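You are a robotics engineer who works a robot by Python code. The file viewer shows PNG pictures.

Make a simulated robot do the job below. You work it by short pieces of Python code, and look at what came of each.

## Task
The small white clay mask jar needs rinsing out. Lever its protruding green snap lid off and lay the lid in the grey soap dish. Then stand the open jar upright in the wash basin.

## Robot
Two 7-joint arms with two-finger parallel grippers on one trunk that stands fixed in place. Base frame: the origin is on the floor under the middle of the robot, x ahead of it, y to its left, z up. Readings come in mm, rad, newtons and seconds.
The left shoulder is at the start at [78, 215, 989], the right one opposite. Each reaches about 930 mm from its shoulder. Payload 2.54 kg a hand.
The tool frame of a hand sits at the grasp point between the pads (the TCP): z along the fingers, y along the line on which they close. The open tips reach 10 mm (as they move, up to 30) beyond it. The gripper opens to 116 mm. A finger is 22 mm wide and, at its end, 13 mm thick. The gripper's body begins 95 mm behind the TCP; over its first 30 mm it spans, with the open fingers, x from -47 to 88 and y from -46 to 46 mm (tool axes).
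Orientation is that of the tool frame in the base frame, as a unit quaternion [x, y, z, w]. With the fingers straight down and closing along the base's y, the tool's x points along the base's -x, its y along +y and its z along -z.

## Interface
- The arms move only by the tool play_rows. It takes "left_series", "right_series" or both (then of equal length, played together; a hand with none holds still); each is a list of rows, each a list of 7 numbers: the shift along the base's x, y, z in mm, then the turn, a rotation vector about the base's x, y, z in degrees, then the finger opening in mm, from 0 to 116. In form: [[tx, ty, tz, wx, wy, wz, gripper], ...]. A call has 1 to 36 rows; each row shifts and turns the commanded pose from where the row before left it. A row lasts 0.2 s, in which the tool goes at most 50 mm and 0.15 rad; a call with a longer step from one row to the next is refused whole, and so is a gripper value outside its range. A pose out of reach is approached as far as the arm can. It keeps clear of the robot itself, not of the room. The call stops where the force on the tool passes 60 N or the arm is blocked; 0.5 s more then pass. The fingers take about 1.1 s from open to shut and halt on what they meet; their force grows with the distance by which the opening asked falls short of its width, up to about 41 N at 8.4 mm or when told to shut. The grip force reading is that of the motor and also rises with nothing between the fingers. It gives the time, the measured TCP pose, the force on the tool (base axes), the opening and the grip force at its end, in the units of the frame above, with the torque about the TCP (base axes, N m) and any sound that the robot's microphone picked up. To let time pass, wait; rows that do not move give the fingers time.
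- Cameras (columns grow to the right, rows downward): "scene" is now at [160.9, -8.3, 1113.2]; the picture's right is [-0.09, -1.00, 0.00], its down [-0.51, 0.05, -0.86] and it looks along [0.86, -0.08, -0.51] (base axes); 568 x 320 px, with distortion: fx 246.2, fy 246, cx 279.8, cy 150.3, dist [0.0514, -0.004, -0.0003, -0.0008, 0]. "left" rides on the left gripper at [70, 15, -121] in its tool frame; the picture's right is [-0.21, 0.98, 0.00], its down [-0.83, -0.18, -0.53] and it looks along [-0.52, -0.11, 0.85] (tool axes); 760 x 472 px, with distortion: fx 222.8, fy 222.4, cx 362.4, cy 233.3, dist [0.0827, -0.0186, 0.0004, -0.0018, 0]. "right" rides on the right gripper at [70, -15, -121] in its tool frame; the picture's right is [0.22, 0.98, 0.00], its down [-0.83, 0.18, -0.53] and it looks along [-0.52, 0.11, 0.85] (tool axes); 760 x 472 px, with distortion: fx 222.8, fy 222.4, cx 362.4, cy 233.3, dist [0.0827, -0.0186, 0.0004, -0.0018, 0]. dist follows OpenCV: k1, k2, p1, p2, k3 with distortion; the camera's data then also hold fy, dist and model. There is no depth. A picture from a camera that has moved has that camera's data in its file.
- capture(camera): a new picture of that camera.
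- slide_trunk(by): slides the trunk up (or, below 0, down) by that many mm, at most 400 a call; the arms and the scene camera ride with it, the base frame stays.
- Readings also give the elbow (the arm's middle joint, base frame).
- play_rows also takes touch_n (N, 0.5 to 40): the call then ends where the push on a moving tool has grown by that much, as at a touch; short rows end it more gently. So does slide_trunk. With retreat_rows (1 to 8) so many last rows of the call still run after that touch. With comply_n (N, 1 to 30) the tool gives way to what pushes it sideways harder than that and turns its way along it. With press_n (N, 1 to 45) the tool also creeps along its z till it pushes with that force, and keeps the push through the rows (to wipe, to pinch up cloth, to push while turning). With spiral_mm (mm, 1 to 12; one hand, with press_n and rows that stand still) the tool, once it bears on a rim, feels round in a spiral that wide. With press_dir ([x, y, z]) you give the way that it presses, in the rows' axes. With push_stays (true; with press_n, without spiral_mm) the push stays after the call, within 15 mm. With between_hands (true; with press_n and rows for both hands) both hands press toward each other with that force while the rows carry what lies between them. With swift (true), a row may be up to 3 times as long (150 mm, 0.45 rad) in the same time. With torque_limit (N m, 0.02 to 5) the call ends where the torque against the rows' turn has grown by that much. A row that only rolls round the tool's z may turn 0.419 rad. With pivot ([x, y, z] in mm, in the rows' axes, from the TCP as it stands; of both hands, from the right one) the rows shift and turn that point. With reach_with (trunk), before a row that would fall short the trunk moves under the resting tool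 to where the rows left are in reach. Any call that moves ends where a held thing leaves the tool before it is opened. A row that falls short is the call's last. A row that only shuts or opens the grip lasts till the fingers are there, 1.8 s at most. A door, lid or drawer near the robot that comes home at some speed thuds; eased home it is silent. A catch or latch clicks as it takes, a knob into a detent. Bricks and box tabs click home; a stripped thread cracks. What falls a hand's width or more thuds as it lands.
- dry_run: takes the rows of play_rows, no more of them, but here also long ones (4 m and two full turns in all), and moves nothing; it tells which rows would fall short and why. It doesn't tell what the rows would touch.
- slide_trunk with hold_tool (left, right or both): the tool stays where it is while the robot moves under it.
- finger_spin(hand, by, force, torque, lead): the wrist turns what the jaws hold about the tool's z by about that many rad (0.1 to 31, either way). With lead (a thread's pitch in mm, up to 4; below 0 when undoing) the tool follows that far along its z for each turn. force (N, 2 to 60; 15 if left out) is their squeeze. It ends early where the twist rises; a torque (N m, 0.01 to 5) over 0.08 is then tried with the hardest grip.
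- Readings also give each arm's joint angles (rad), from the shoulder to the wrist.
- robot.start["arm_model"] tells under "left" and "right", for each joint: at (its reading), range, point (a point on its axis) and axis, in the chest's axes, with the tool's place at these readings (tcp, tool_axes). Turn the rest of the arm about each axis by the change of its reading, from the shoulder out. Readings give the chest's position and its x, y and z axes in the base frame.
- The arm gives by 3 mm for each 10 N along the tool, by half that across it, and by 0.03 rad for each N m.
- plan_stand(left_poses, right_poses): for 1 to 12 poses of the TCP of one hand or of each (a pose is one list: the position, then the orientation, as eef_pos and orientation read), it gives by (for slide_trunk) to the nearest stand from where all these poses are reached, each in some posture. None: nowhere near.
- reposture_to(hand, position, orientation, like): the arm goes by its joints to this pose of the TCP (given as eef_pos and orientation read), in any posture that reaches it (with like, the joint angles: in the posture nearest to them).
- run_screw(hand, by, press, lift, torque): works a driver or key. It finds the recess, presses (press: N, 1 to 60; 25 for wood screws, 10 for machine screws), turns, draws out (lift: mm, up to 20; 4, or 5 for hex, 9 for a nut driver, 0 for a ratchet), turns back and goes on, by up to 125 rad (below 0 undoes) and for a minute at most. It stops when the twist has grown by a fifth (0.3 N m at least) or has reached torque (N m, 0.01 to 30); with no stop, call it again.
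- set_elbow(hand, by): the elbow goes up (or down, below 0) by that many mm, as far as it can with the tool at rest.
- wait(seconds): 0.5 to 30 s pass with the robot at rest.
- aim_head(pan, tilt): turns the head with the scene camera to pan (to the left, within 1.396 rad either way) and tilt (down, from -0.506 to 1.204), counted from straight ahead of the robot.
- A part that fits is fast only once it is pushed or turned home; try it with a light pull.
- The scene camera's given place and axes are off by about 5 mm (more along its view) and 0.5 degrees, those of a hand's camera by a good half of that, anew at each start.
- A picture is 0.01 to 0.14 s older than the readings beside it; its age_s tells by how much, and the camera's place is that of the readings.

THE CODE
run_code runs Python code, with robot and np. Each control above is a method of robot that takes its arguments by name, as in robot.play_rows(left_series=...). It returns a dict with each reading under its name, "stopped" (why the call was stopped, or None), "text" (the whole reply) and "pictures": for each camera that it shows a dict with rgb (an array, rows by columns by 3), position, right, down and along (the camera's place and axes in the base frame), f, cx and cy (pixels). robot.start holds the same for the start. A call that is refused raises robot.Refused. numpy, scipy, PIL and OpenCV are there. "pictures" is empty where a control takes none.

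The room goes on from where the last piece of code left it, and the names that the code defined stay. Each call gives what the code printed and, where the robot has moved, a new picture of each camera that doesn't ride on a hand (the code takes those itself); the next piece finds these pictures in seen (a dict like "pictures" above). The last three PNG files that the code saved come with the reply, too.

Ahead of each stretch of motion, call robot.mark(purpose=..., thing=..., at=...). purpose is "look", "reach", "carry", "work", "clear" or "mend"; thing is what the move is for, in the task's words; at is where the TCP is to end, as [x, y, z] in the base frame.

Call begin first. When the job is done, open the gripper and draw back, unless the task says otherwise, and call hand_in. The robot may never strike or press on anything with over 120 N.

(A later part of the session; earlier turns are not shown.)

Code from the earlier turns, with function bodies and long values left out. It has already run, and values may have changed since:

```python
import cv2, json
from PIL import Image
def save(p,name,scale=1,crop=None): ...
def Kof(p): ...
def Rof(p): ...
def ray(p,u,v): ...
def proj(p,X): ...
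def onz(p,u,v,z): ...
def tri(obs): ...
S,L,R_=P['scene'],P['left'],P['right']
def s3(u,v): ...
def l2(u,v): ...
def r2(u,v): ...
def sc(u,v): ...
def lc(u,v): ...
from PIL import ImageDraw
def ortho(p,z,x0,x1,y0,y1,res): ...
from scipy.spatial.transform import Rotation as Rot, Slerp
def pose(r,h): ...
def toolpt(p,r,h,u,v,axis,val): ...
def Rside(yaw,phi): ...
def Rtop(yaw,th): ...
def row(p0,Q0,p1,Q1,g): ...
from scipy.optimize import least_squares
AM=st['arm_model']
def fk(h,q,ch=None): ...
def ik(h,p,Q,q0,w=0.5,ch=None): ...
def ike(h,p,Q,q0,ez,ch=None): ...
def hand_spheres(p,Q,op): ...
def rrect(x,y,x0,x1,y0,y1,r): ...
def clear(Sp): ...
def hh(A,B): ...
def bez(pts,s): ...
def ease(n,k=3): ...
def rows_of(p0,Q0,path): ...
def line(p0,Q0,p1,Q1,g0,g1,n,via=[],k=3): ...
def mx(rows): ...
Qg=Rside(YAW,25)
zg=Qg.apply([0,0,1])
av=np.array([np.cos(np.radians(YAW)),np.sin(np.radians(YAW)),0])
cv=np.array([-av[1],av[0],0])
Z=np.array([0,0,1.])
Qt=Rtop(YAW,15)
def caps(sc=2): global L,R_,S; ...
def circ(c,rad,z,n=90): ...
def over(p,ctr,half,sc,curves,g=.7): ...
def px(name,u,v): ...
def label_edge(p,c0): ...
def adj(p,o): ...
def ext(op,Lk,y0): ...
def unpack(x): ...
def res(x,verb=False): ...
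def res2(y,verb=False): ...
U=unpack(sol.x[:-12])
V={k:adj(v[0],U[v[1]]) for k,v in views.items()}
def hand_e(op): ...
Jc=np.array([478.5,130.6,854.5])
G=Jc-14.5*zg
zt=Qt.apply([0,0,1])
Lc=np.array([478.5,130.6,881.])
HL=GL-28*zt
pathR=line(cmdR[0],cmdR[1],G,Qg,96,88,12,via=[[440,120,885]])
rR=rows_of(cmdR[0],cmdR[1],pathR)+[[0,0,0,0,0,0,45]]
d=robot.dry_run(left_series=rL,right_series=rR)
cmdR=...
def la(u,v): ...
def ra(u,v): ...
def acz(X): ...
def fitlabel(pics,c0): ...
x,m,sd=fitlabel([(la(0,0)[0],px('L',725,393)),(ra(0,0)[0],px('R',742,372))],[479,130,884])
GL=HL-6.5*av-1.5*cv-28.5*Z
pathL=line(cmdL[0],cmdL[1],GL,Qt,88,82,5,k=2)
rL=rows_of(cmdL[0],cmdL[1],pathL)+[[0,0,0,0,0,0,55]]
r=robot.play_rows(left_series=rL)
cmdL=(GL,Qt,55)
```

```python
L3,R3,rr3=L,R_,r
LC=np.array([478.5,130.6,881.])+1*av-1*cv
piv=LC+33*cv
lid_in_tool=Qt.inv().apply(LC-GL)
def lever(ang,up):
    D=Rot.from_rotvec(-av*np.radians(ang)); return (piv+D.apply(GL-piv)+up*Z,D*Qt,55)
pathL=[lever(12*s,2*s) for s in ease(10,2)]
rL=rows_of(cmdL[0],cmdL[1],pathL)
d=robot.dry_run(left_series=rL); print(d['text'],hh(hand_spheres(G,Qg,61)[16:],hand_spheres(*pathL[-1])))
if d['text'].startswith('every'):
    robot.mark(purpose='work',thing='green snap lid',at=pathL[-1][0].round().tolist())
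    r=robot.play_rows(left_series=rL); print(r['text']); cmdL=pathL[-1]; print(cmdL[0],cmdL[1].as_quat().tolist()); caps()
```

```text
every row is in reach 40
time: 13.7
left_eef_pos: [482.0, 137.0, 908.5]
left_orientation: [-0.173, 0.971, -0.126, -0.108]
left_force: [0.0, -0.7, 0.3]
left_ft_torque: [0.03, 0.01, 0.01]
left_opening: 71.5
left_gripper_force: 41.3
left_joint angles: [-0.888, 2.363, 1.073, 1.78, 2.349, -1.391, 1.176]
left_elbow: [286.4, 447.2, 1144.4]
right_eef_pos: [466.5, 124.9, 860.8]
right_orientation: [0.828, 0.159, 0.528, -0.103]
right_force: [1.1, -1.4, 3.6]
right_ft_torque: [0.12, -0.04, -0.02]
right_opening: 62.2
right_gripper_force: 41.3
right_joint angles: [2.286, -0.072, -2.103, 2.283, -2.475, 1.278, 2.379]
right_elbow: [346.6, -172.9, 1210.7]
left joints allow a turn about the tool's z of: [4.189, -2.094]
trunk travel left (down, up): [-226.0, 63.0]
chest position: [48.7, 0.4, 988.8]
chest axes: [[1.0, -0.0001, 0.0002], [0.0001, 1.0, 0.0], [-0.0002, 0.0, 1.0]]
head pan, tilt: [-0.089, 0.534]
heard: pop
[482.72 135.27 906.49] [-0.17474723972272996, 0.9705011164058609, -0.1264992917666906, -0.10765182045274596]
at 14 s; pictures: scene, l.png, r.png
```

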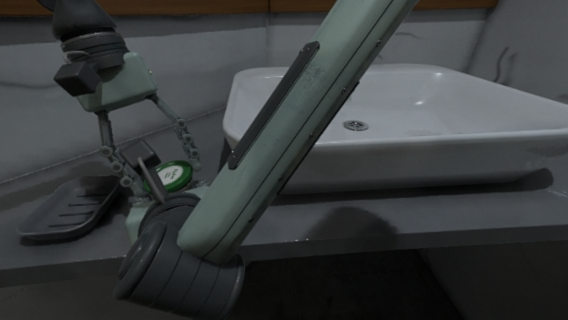

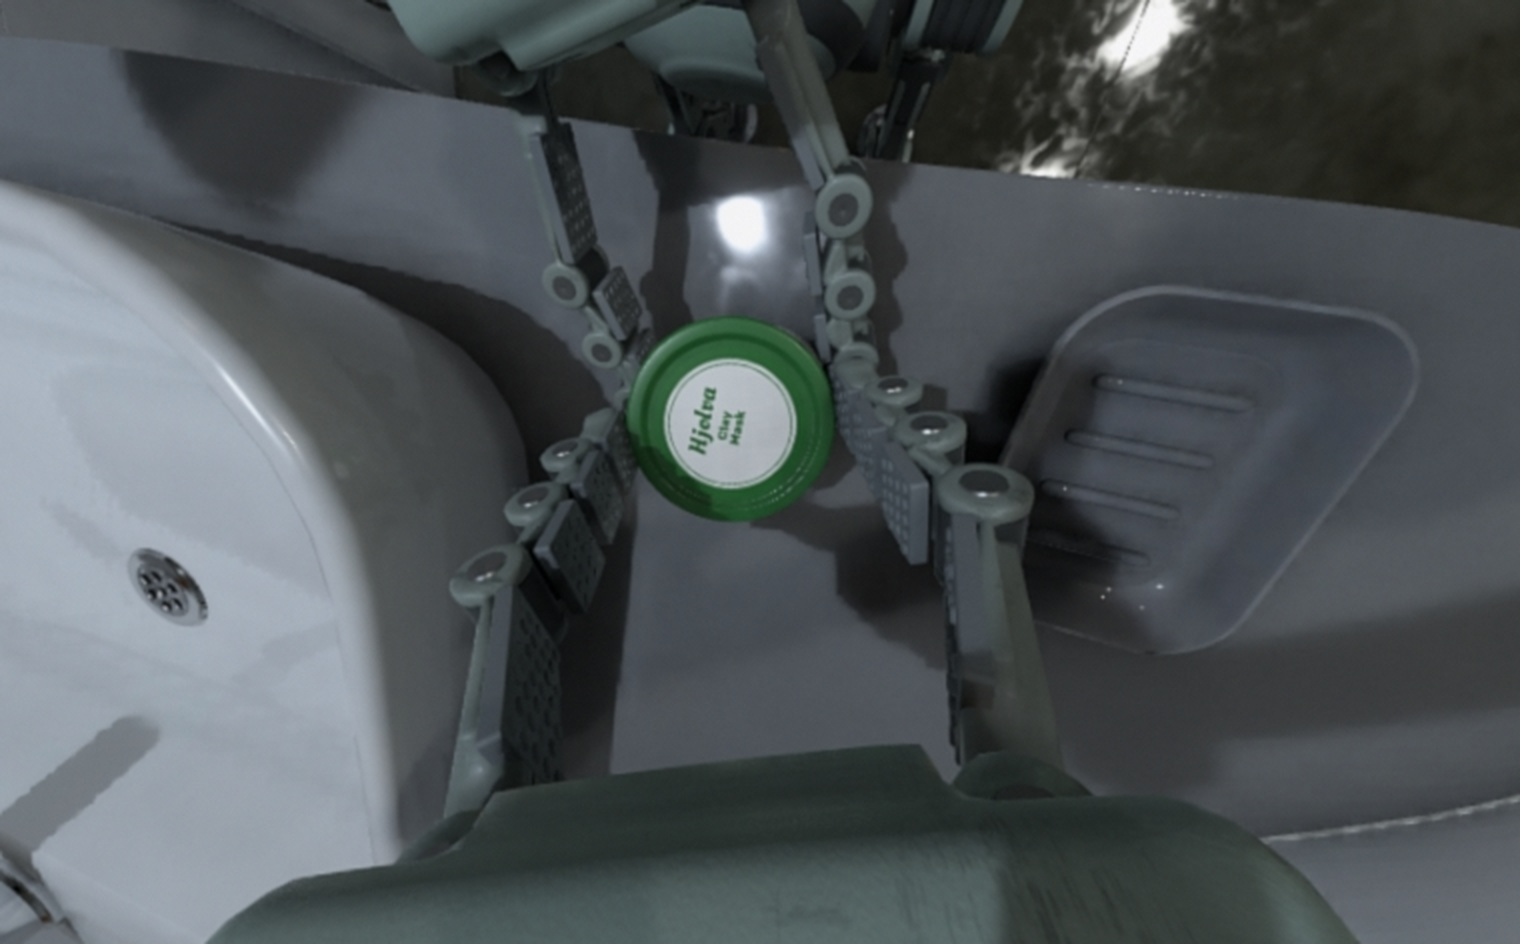

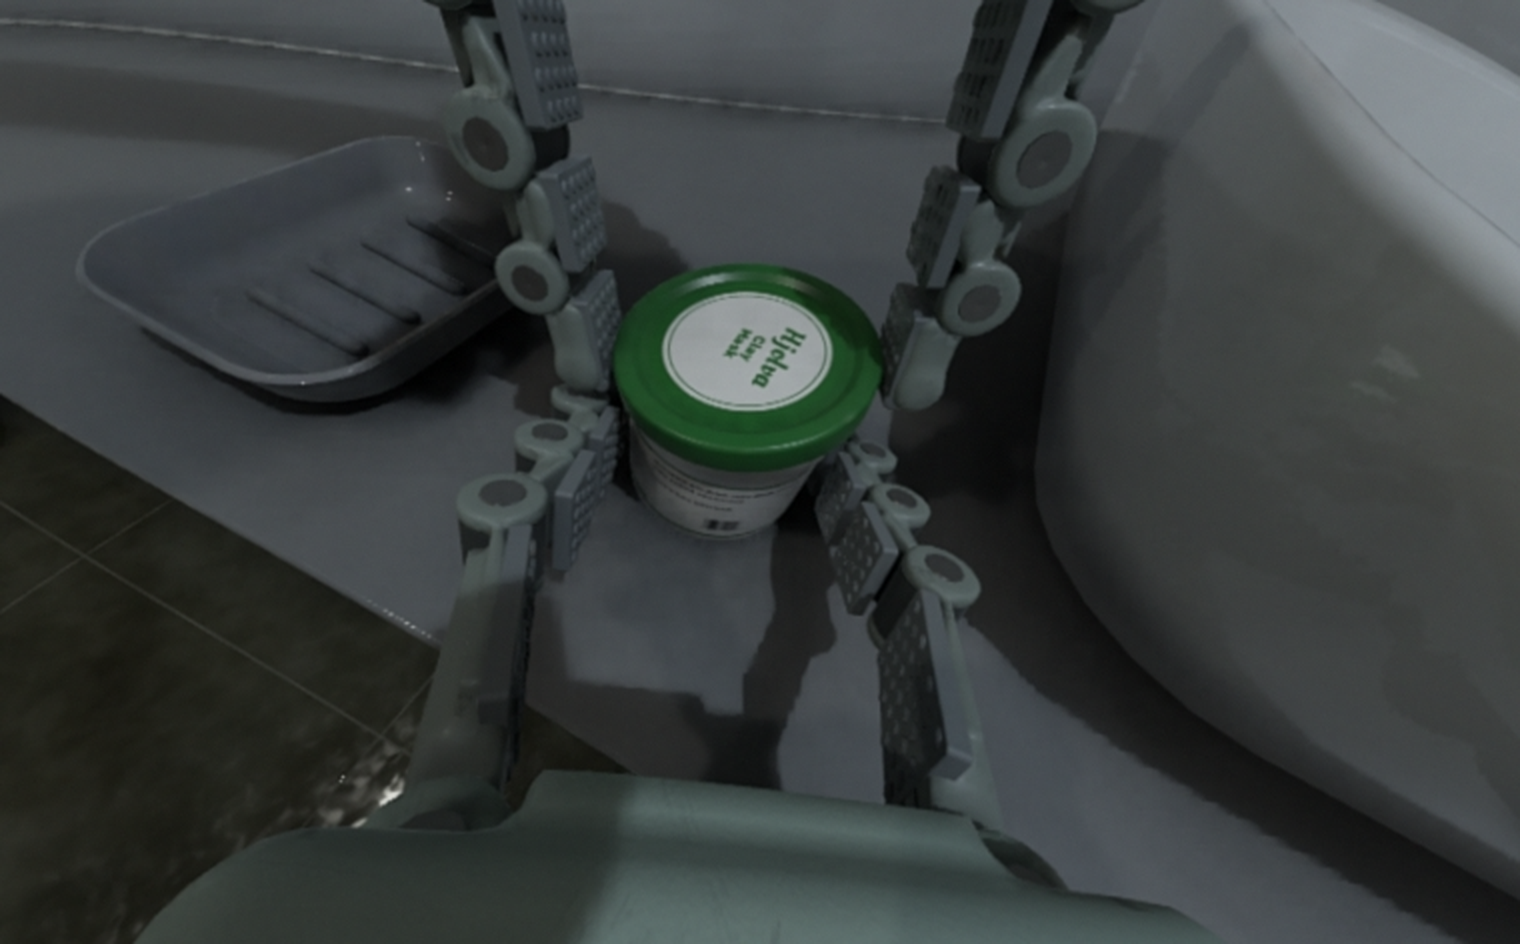

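```python
La,Ra=adj(L,U['left']),adj(R_,U['right'])
for a,b in [((1100,382),(362,348)),((1248,405),(252,290)),((1073,437),(416,316)),((1208,461),(313,264)),((1146,558),(412,220))]: print(tri([la(*a),ra(*b)]))
Image.fromarray(np.hstack([ortho(La,853,400,560,210,335,.25),ortho(Ra,853,400,560,210,335,.25),ortho(La,838,400,560,210,335,.25)])).save('a.png')
Qd=Rtop(90,15); DC=np.array([480,271.,843]); DL=DC-Qd.apply(lid_in_tool); DH=DL+24*Z
pathL=[]
rv=(Qd*cmdL[1].inv()).as_rotvec(); n=16
for s in ease(n):
    w=np.clip((s-.1)/.85,0,1); w=.5*w+.5*w*w*(3-2*w)
    pathL.append((bez([cmdL[0],cmdL[0]+[3,8,55],DH+[0,-15,70],DH],s),Rot.from_rotvec(rv*w)*cmdL[1],55))
q=np.array(r['left_joint angles'])
for a in pathL:
    q,e=ik('left',a[0],a[1],q)
    print(a[0].round(),clear(hand_spheres(a[0],a[1],71)),hh(hand_spheres(G,Qg,61),hand_spheres(a[0],a[1],71)),fk('left',q)[2][[3,5]].round().tolist())
rL=rows_of(cmdL[0],cmdL[1],pathL); print(mx(rL)); print(robot.dry_run(left_series=rL)['text'])
```

```text
(array([449.4, 250.4, 838.8]), [array([-1.4,  0.8]), array([-1.7,  0.1])])
(array([448.7, 292.5, 838.7]), [array([-1.5,  0.7]), array([-1.6, -0. ])])
(array([470.5, 250.7, 838.5]), [array([-1.8,  0.9]), array([-2. ,  0.1])])
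(array([469.2, 291.8, 838.6]), [array([-1.2,  0.5]), array([-1.2, -0. ])])
(array([510.9, 291.8, 838.1]), [array([-1.8,  0.6]), array([-1.7, -0.1])])
[483. 136. 910.] [ 25.  45. 138.] 7 [[287.0, 449.0, 1147.0], [522.0, 203.0, 1132.0]]
[483. 139. 917.] [ 26.  52. 136.] 14 [[285.0, 450.0, 1149.0], [522.0, 205.0, 1139.0]]
[484. 145. 926.] [ 31.  61. 132.] 23 [[280.0, 452.0, 1151.0], [521.0, 212.0, 1148.0]]
[484. 153. 933.] [ 41.  68. 127.] 31 [[273.0, 457.0, 1153.0], [519.0, 221.0, 1155.0]]
[484. 164. 938.] [ 54.  74. 121.] 38 [[264.0, 463.0, 1154.0], [516.0, 233.0, 1161.0]]
[483. 176. 941.] [ 69.  78. 114.] 45 [[255.0, 469.0, 1154.0], [512.0, 246.0, 1164.0]]
[483. 189. 943.] [ 86.  80. 108.] 51 [[245.0, 476.0, 1154.0], [507.0, 259.0, 1166.0]]
[483. 203. 942.] [104.  80. 102.] 57 [[235.0, 483.0, 1152.0], [503.0, 273.0, 1166.0]]
[482. 217. 939.] [123.  79.  96.] 62 [[226.0, 490.0, 1150.0], [498.0, 286.0, 1164.0]]
[482. 230. 935.] [142.  75.  90.] 66 [[217.0, 496.0, 1147.0], [494.0, 298.0, 1160.0]]
[481. 243. 929.] [161.  70.  86.] 69 [[209.0, 502.0, 1143.0], [489.0, 309.0, 1154.0]]
[481. 254. 920.] [174.  62.  81.] 71 [[202.0, 507.0, 1139.0], [486.0, 319.0, 1146.0]]
[481. 264. 910.] [178.  52.  78.] 73 [[197.0, 512.0, 1134.0], [483.0, 326.0, 1137.0]]
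[481. 271. 898.] [179.  41.  75.] 74 [[194.0, 515.0, 1129.0], [481.0, 332.0, 1125.0]]
[481. 274. 889.] [179.  32.  73.] 75 [[193.0, 517.0, 1126.0], [481.0, 335.0, 1116.0]]
[480. 276. 884.] [179.  27.  72.] 75 [[193.0, 518.0, 1124.0], [481.0, 337.0, 1111.0]]
(np.float64(14.2), np.float64(0.126))
every row is in reach
at 14 s; pictures: scene, a.png
```

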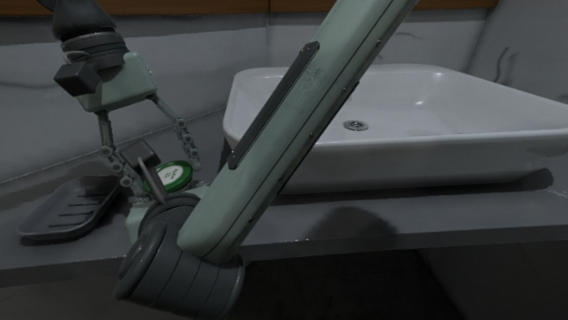

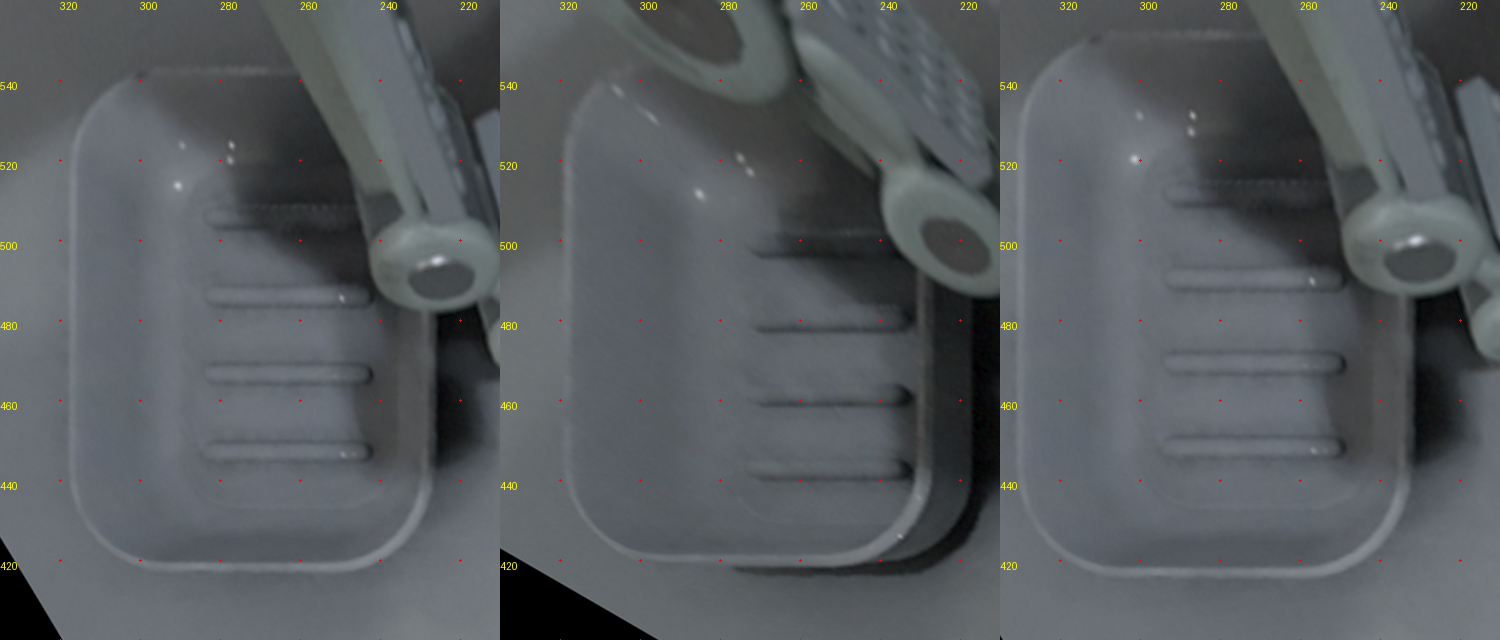

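```python
robot.mark(purpose='carry',thing='green snap lid',at=DL.round().tolist())
r=robot.play_rows(left_series=rL); print(r['text']); cmdL=pathL[-1]; caps()
t,Q=pose(r,'left'); print(t+Q.apply(lid_in_tool))
```

```text
time: 17.3
left_eef_pos: [480.8, 275.7, 885.0]
left_orientation: [0.702, -0.7, 0.095, 0.09]
left_force: [0.2, -0.2, -0.1]
left_ft_torque: [0.01, 0.01, 0.02]
left_opening: 71.5
left_gripper_force: 40.9
left_joint angles: [-0.635, 2.047, 0.77, 1.89, 2.168, -1.368, 2.166]
left_elbow: [193.3, 520.1, 1120.6]
right_eef_pos: [466.2, 125.1, 860.8]
right_orientation: [0.828, 0.159, 0.528, -0.103]
right_force: [0.1, -0.9, 2.7]
right_ft_torque: [0.09, 0.04, -0.03]
right_opening: 62.2
right_gripper_force: 40.4
right_joint angles: [2.286, -0.072, -2.101, 2.283, -2.475, 1.278, 2.379]
right_elbow: [346.6, -172.9, 1210.7]
left joints allow a turn about the tool's z of: [5.236, -1.222]
trunk travel left (down, up): [-226.0, 63.0]
chest position: [48.7, 0.3, 988.7]
chest axes: [[1.0, 0.0, 0.0001], [0.0, 1.0, 0.0002], [-0.0001, -0.0002, 1.0]]
head pan, tilt: [-0.089, 0.534]
[480.43 271.02 868.1 ]
at 17 s; pictures: scene, l.png, r.png
```

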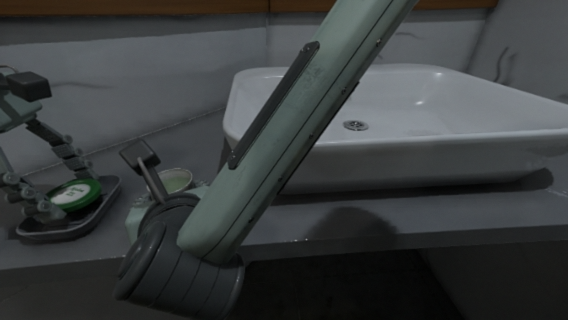

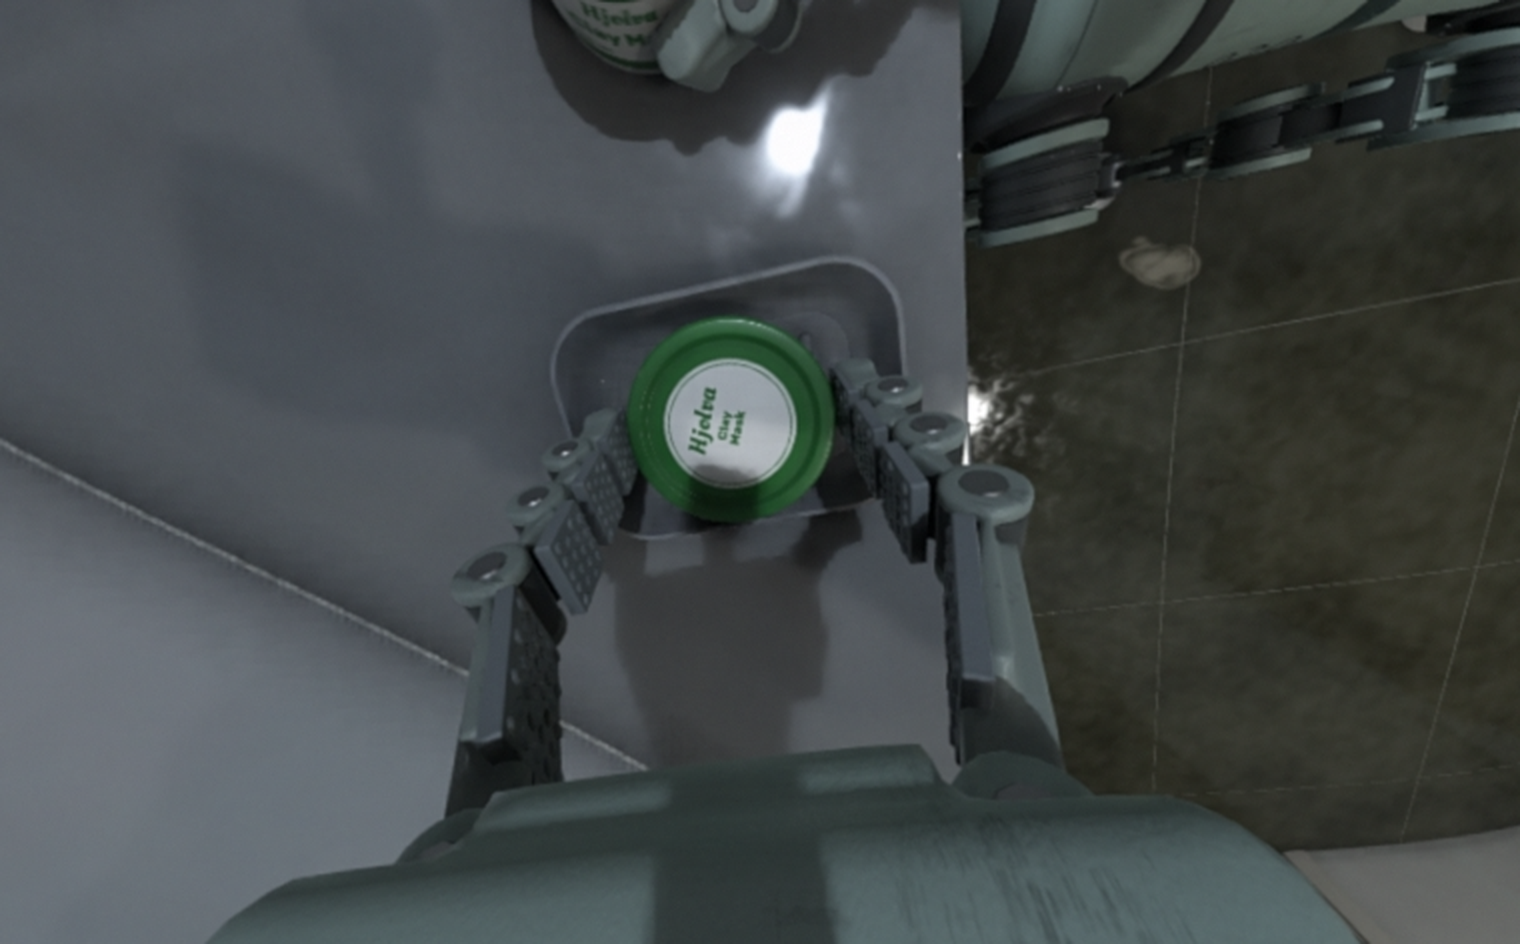

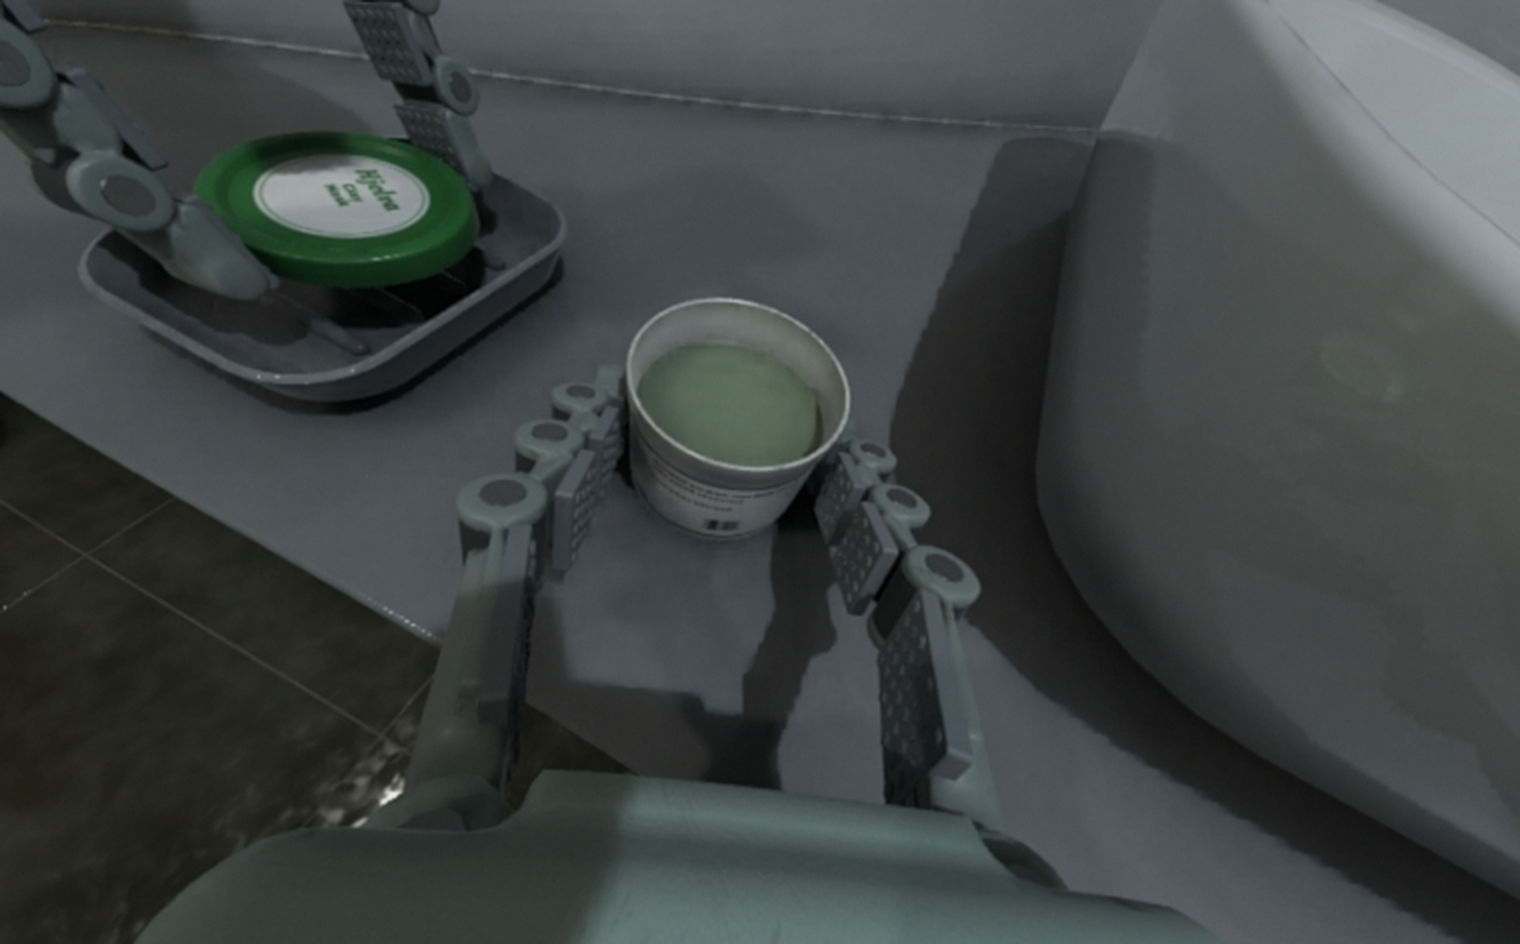

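```python
e=[onz(*la(*uv),854) for uv in [(700,286),(800,513),(560,410),(902,335)]]
lid=onz(*la(731,422),871); print(e,lid)
dx=np.array([(e[2][0]+e[3][0])/2-lid[0],(e[0][1]+e[1][1])/2-lid[1]]); print(dx)
if np.abs(dx).max()<5:
    rL=[[dx[0]/2,dx[1]/2,-4.5,0,0,0,55]]*2+[[0,0,-4,0,0,0,55]]*2+[[0,0,-2,0,0,0,55]]*6
    r=robot.play_rows(left_series=[[float(v) for v in k] for k in rL],touch_n=2.5); print(r['text']); caps()
    t,Q=pose(r,'left'); print(t+Q.apply(lid_in_tool))
```

```text
[array([480.47, 225.85, 854.  ]), array([460.36, 314.08, 854.  ]), array([541.15, 256.83, 854.  ]), array([416.9 , 255.44, 854.  ])] [478.07 270.02 871.  ]
[ 0.95 -0.05]
time: 19.1
left_eef_pos: [481.2, 275.4, 867.1]
left_orientation: [0.702, -0.7, 0.095, 0.09]
left_force: [0.1, 0.0, -0.9]
left_ft_torque: [-0.01, 0.0, -0.04]
left_opening: 71.5
left_gripper_force: 40.7
left_joint angles: [-0.656, 2.044, 0.752, 1.902, 2.149, -1.332, 2.162]
left_elbow: [194.0, 519.2, 1115.2]
right_eef_pos: [466.1, 125.1, 860.8]
right_orientation: [0.827, 0.158, 0.529, -0.103]
right_force: [0.7, 0.1, 2.1]
right_ft_torque: [0.07, 0.01, -0.02]
right_opening: 62.2
right_gripper_force: 40.7
right_joint angles: [2.286, -0.07, -2.101, 2.283, -2.475, 1.279, 2.379]
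right_elbow: [346.6, -172.9, 1210.7]
left joints allow a turn about the tool's z of: [5.236, -1.222]
trunk travel left (down, up): [-226.0, 63.0]
chest position: [48.8, 0.4, 988.6]
chest axes: [[1.0, 0.0, 0.0], [0.0, 1.0, 0.0], [0.0, 0.0, 1.0]]
head pan, tilt: [-0.089, 0.534]
stopped in row 6 (left hand): the force on the tool changed by as much as was asked; the commanded pose now lies on the row's line, as far along as the tool got
[480.83 270.72 850.2 ]
at 19 s; pictures: scene, l.png, r.png
```

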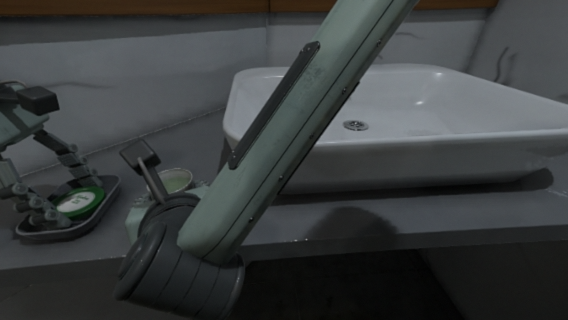

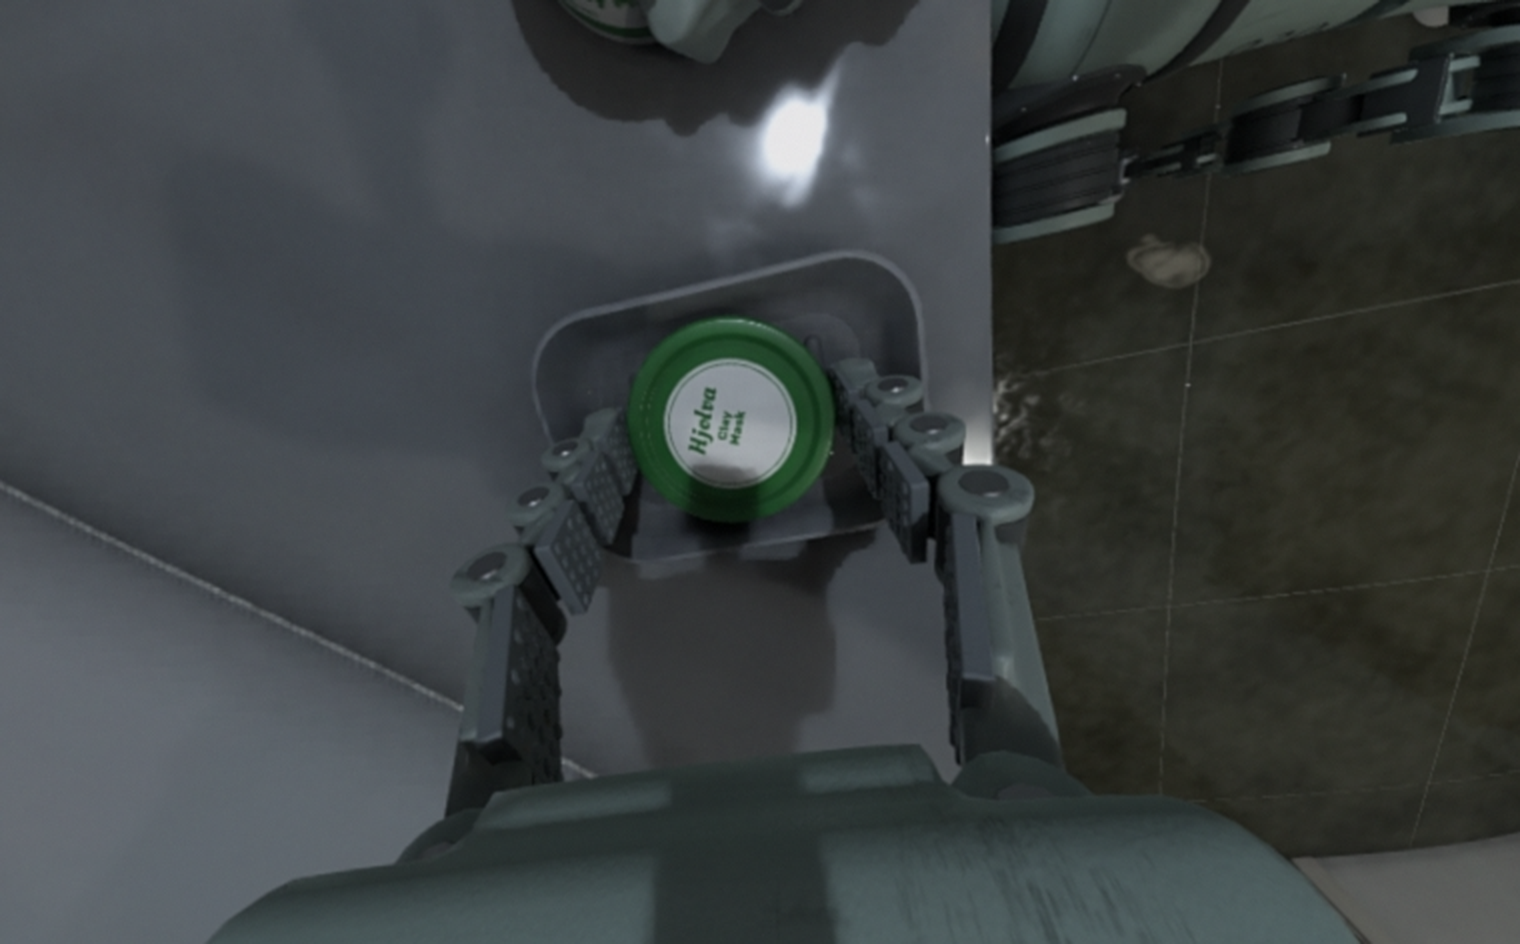

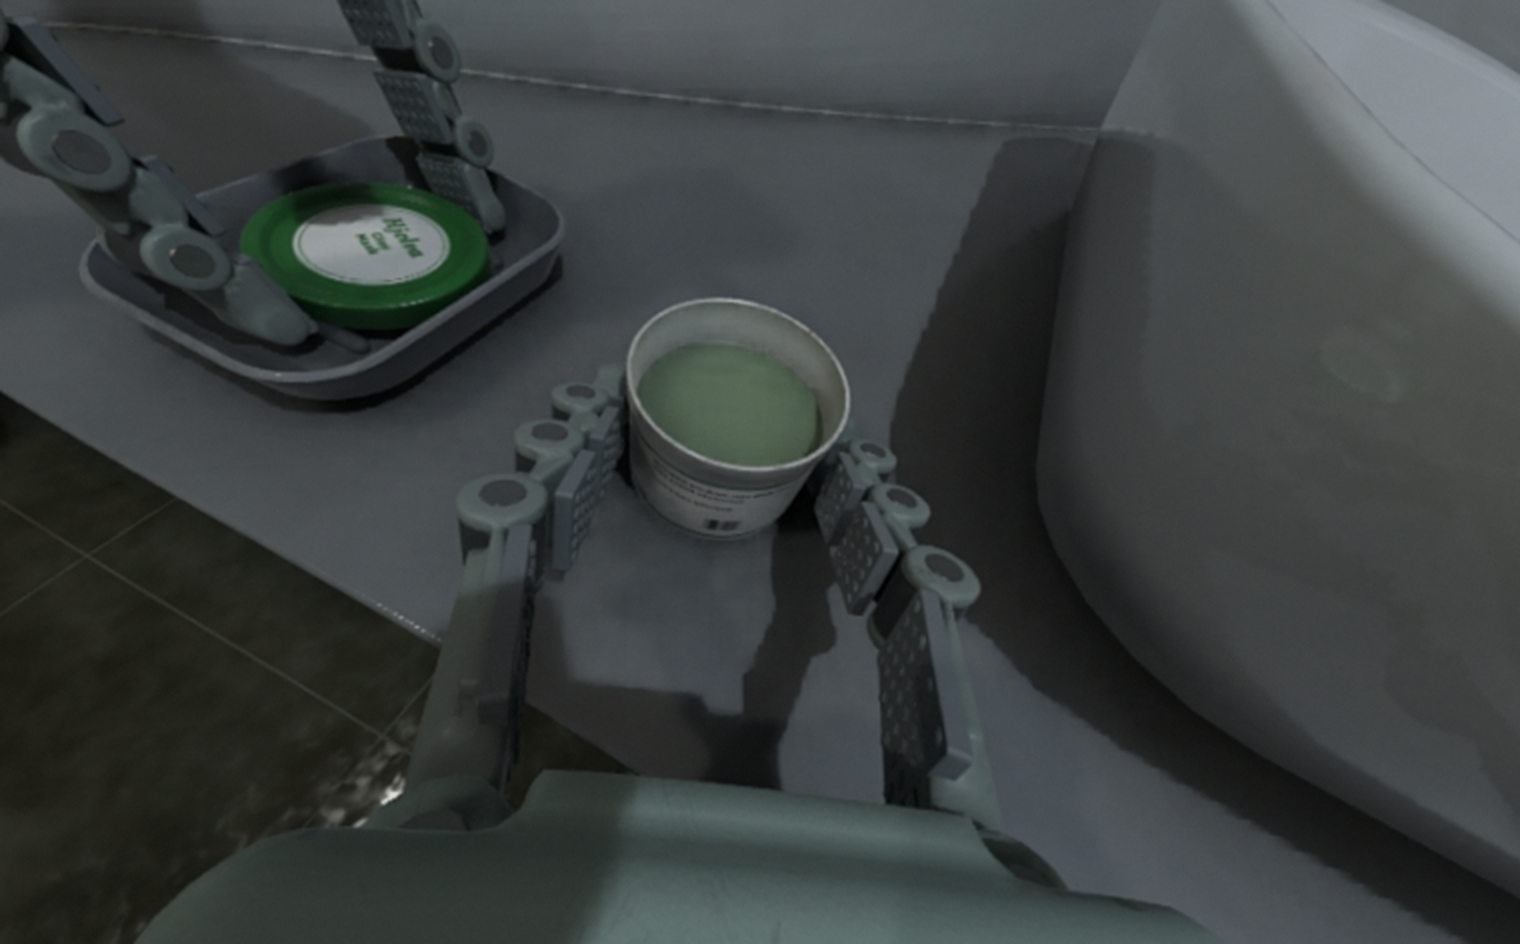

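```python
t,Q=pose(r,'left'); endL=np.array([425,325,1000.])
pathL=line(t,Q,endL,Q,78,78,8,via=[t+[0,5,90]])
rL=[[0,0,0,0,0,0,78]]+rows_of(t,Q,pathL)
d=robot.dry_run(left_series=rL); print(d['text'],mx(rL))
if d['text'].startswith('every'):
    robot.mark(purpose='clear',thing='green snap lid',at=endL.tolist())
    r=robot.play_rows(left_series=rL); print(r['text']); cmdL=pathL[-1]; caps()
def stretch(p,box,sc,lo,hi):
    g=p['rgb'].astype(float).mean(2)[box[1]:box[3],box[0]:box[2]]; g=cv2.GaussianBlur(g,(0,0),.7)
    return cv2.resize(np.clip((g-lo)/(hi-lo)*255,0,255).astype(np.uint8),None,fx=sc,fy=sc,interpolation=cv2.INTER_CUBIC)
def orth2(p,z):
    q=dict(p); g=cv2.GaussianBlur(p['rgb'].astype(float).mean(2),(0,0),.8); u,v=proj(p,[740,-170,z])[0].astype(int); m=g[v,u]
    q['rgb']=np.repeat(np.clip((g-m)*6+110,0,255).astype(np.uint8)[...,None],3,2); return ortho(q,z,450,950,-520,50,1.)
Image.fromarray(np.hstack([orth2(V[k],856) for k in ['S0','R0','L0']])).save('a.png')
```

```text
every row is in reach (np.float64(27.0), np.float64(0.0))
time: 21.7
left_eef_pos: [423.6, 325.8, 1000.3]
left_orientation: [0.702, -0.7, 0.094, 0.092]
left_force: [0.6, -0.5, -0.7]
left_ft_torque: [-0.02, 0.01, 0.02]
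left_opening: 77.7
left_gripper_force: 0.1
left_joint angles: [-0.358, 1.934, 0.822, 1.826, 2.26, -1.737, 2.164]
left_elbow: [139.0, 535.2, 1114.5]
right_eef_pos: [466.0, 125.1, 860.8]
right_orientation: [0.827, 0.158, 0.529, -0.103]
right_force: [-0.3, -0.3, 0.2]
right_ft_torque: [0.03, 0.04, 0.0]
right_opening: 62.2
right_gripper_force: 40.8
right_joint angles: [2.285, -0.07, -2.101, 2.283, -2.477, 1.279, 2.379]
right_elbow: [346.6, -172.9, 1210.7]
left joints allow a turn about the tool's z of: [5.236, -0.873]
trunk travel left (down, up): [-226.0, 63.0]
chest position: [48.7, 0.4, 989.0]
chest axes: [[1.0, 0.0, 0.0001], [0.0, 1.0, -0.0001], [-0.0001, 0.0001, 1.0]]
head pan, tilt: [-0.089, 0.534]
at 22 s; pictures: scene, l.png, r.png, a.png
```

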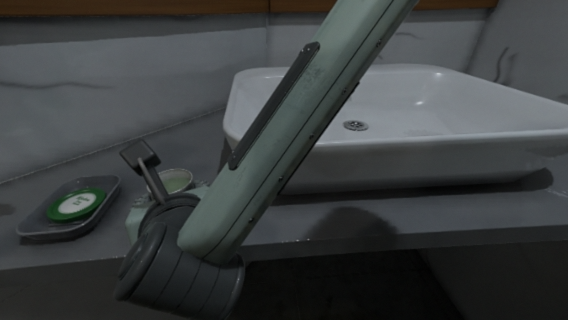

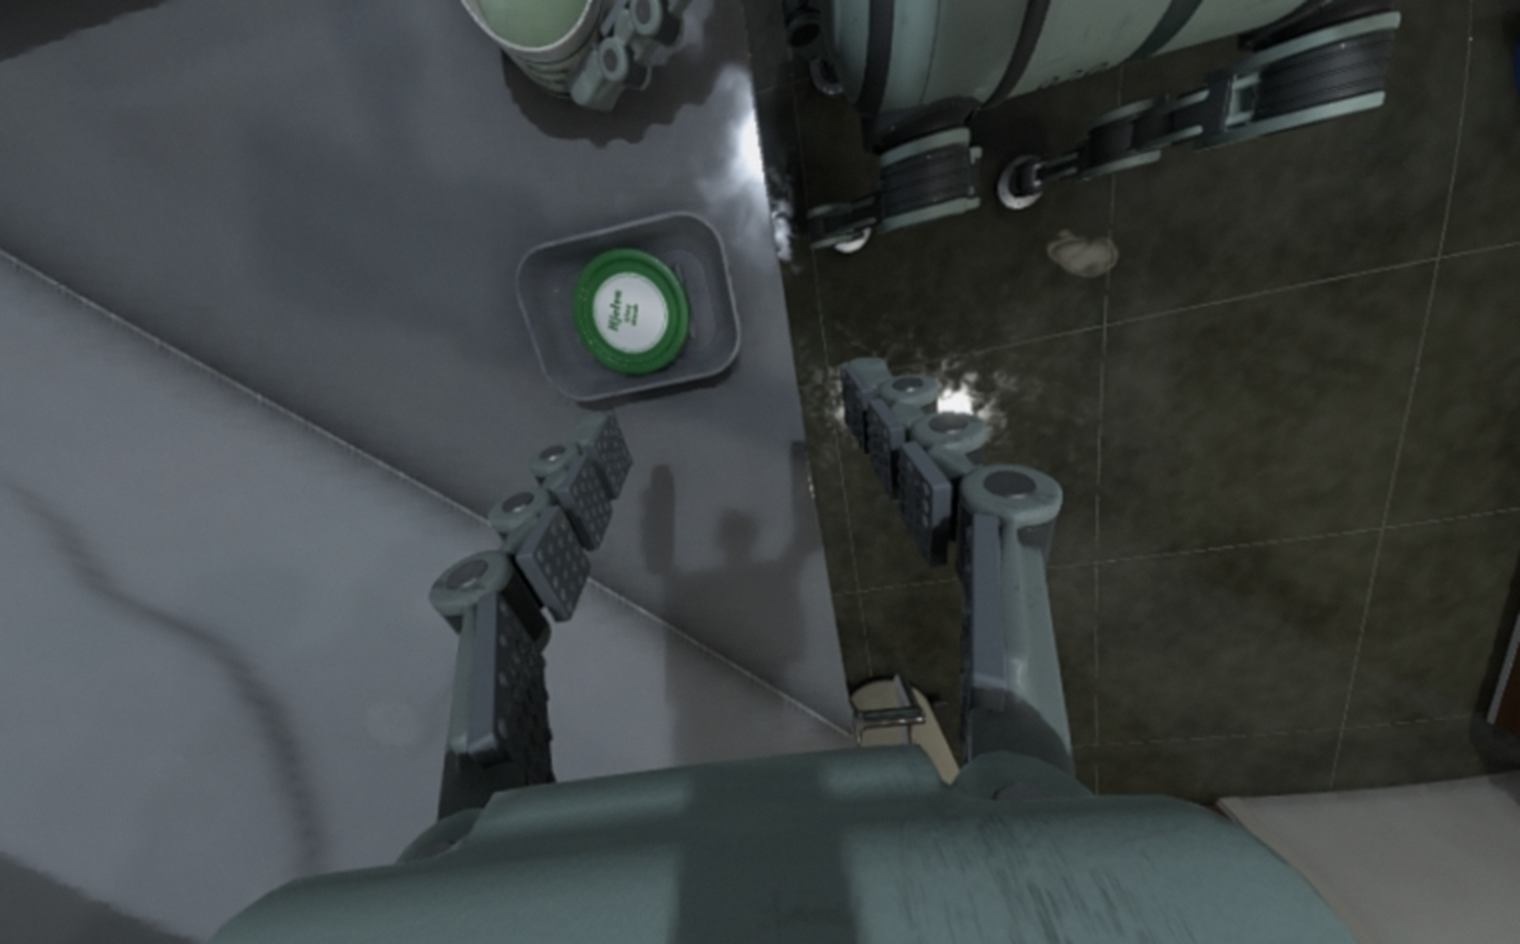

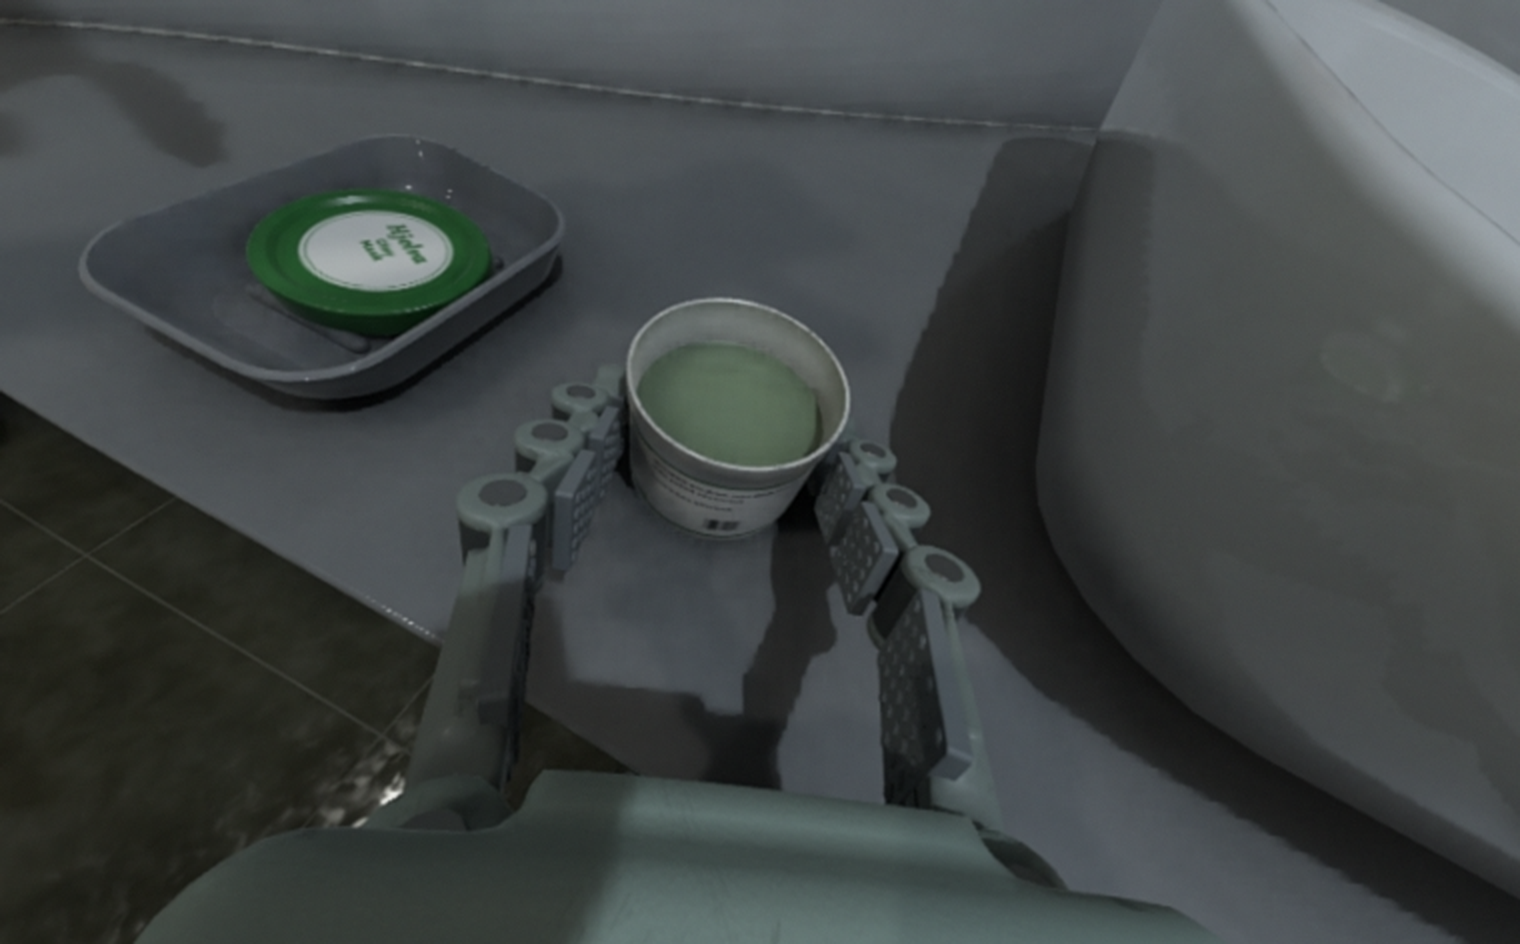

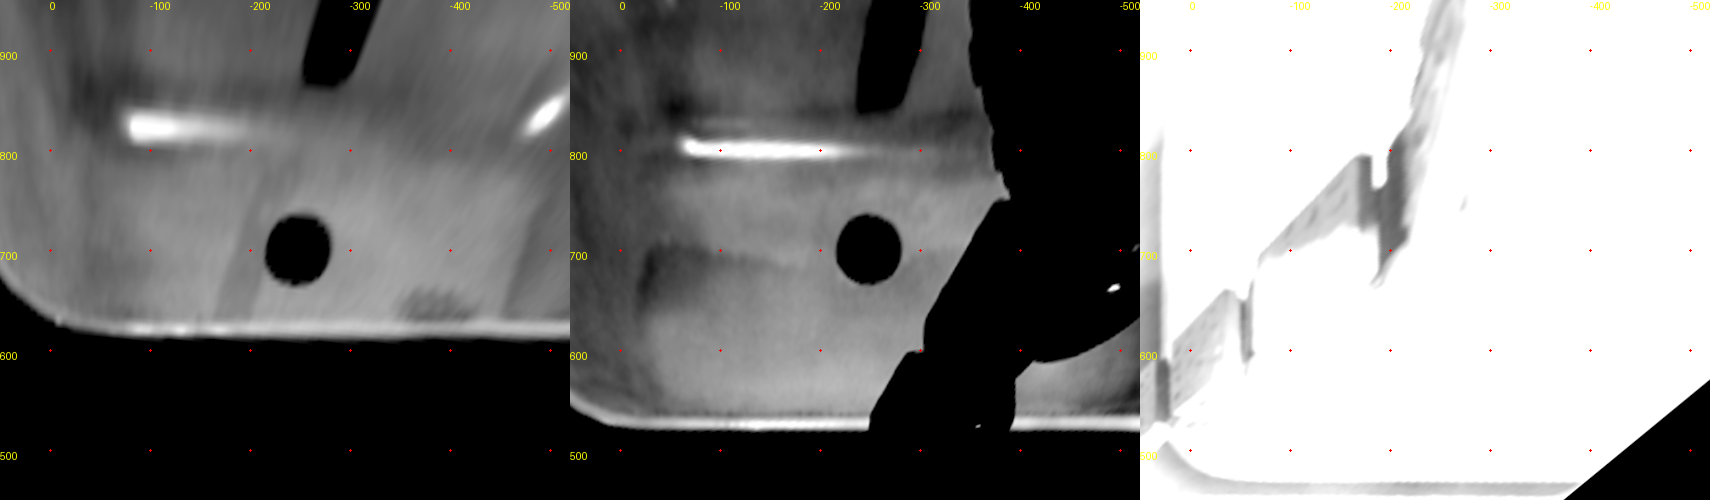

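```python
qr=np.array(r['right_joint angles'])
def frames(h,q):
    m=AM[h]; Rm=np.eye(3); ax=[]
    for i in range(7):
        a=np.array(m['axis'][i]); a=a/np.linalg.norm(a); ax.append(Rm@a); Rm=Rm@Rot.from_rotvec(a*(q[i]-m['at'][i])).as_matrix()
    return fk(h,q)[2],np.array(ax)
def ring(c,a,rad,n=60):
    u=np.cross(a,[.1,.2,1]); u/=np.linalg.norm(u); v=np.cross(a,u); t=np.linspace(0,2*np.pi,n)[:,None]; return c+rad*(np.cos(t)*u+np.sin(t)*v)
pts,ax=frames('right',qr); print(pts,ax)
Sa=adj(S,U['scene'])
im=Image.fromarray((255*(S['rgb']/255.)**.55).astype(np.uint8)).resize((568*3,320*3),Image.BICUBIC); d=ImageDraw.Draw(im)
for C,col in [(ring(pts[5]+45*ax[5],ax[5],38),'red'),(ring(pts[5]-45*ax[5],ax[5],38),'yellow'),(ring(pts[5]-80*ax[4],ax[4],42),'cyan'),(ring(pts[5]-160*ax[4],ax[4],42),'cyan'),(ring(pts[5]-240*ax[4],ax[4],42),'cyan'),(ring(pts[5]+70*ax[6],ax[6],40),'magenta')]:
    for a,b in (proj(Sa,C)+.5)*3: d.ellipse([a-1.5,b-1.5,a+1.5,b+1.5],fill=col)
im.save('a.png')
for z in [945,950,955]: print(z,[onz(V[k],*px(k,u,v),z)[:2].round() for k,u,v in [('S0',900,432),('S0',1400,402),('R0',600,497),('R0',100,405),('L0',100,520),('R1',1200,785)]])
print('spout',tri([(V['S0'],*px('S',1095,104)),(V['R1'],*px('R',1519,410))]), tri([(V['S0'],*px('S',1024,203)),(V['R1'],*px('R',1258,378))]))
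```

```text
[[  78.8  -150.2   988.7 ]
 [  78.8  -214.6   988.7 ]
 [ 157.9  -207.24 1057.32]
 [ 348.37 -172.94 1208.97]
 [ 333.41  -94.73 1132.13]
 [ 269.46   45.22  959.6 ]
 [ 315.7    64.    936.48]] [[ 0.   -1.    0.  ]
 [ 0.65  0.   -0.76]
 [ 0.75  0.07  0.65]
 [-0.59  0.5   0.63]
 [-0.28  0.61 -0.75]
 [-0.   -0.78 -0.63]
 [ 0.84  0.34 -0.42]]
945 [array([462., -65.]), array([ 466., -317.]), array([ 452., -138.]), array([ 444., -412.]), array([ 448., -159.]), array([ 453., -101.])]
950 [array([453., -63.]), array([ 457., -308.]), array([ 448., -137.]), array([ 440., -405.]), array([ 446., -151.]), array([447., -88.])]
955 [array([444., -62.]), array([ 448., -299.]), array([ 444., -136.]), array([ 437., -399.]), array([ 444., -142.]), array([442., -76.])]
spout (array([ 777.8, -266.9, 1053.7]), [array([-0.2, -1.2]), array([-2.8,  1.4])]) (array([ 889.8, -259.8,  955.1]), [array([-0. , -0.4]), array([-0.8,  0.4])])
at 22 s; pictures: a.png
```

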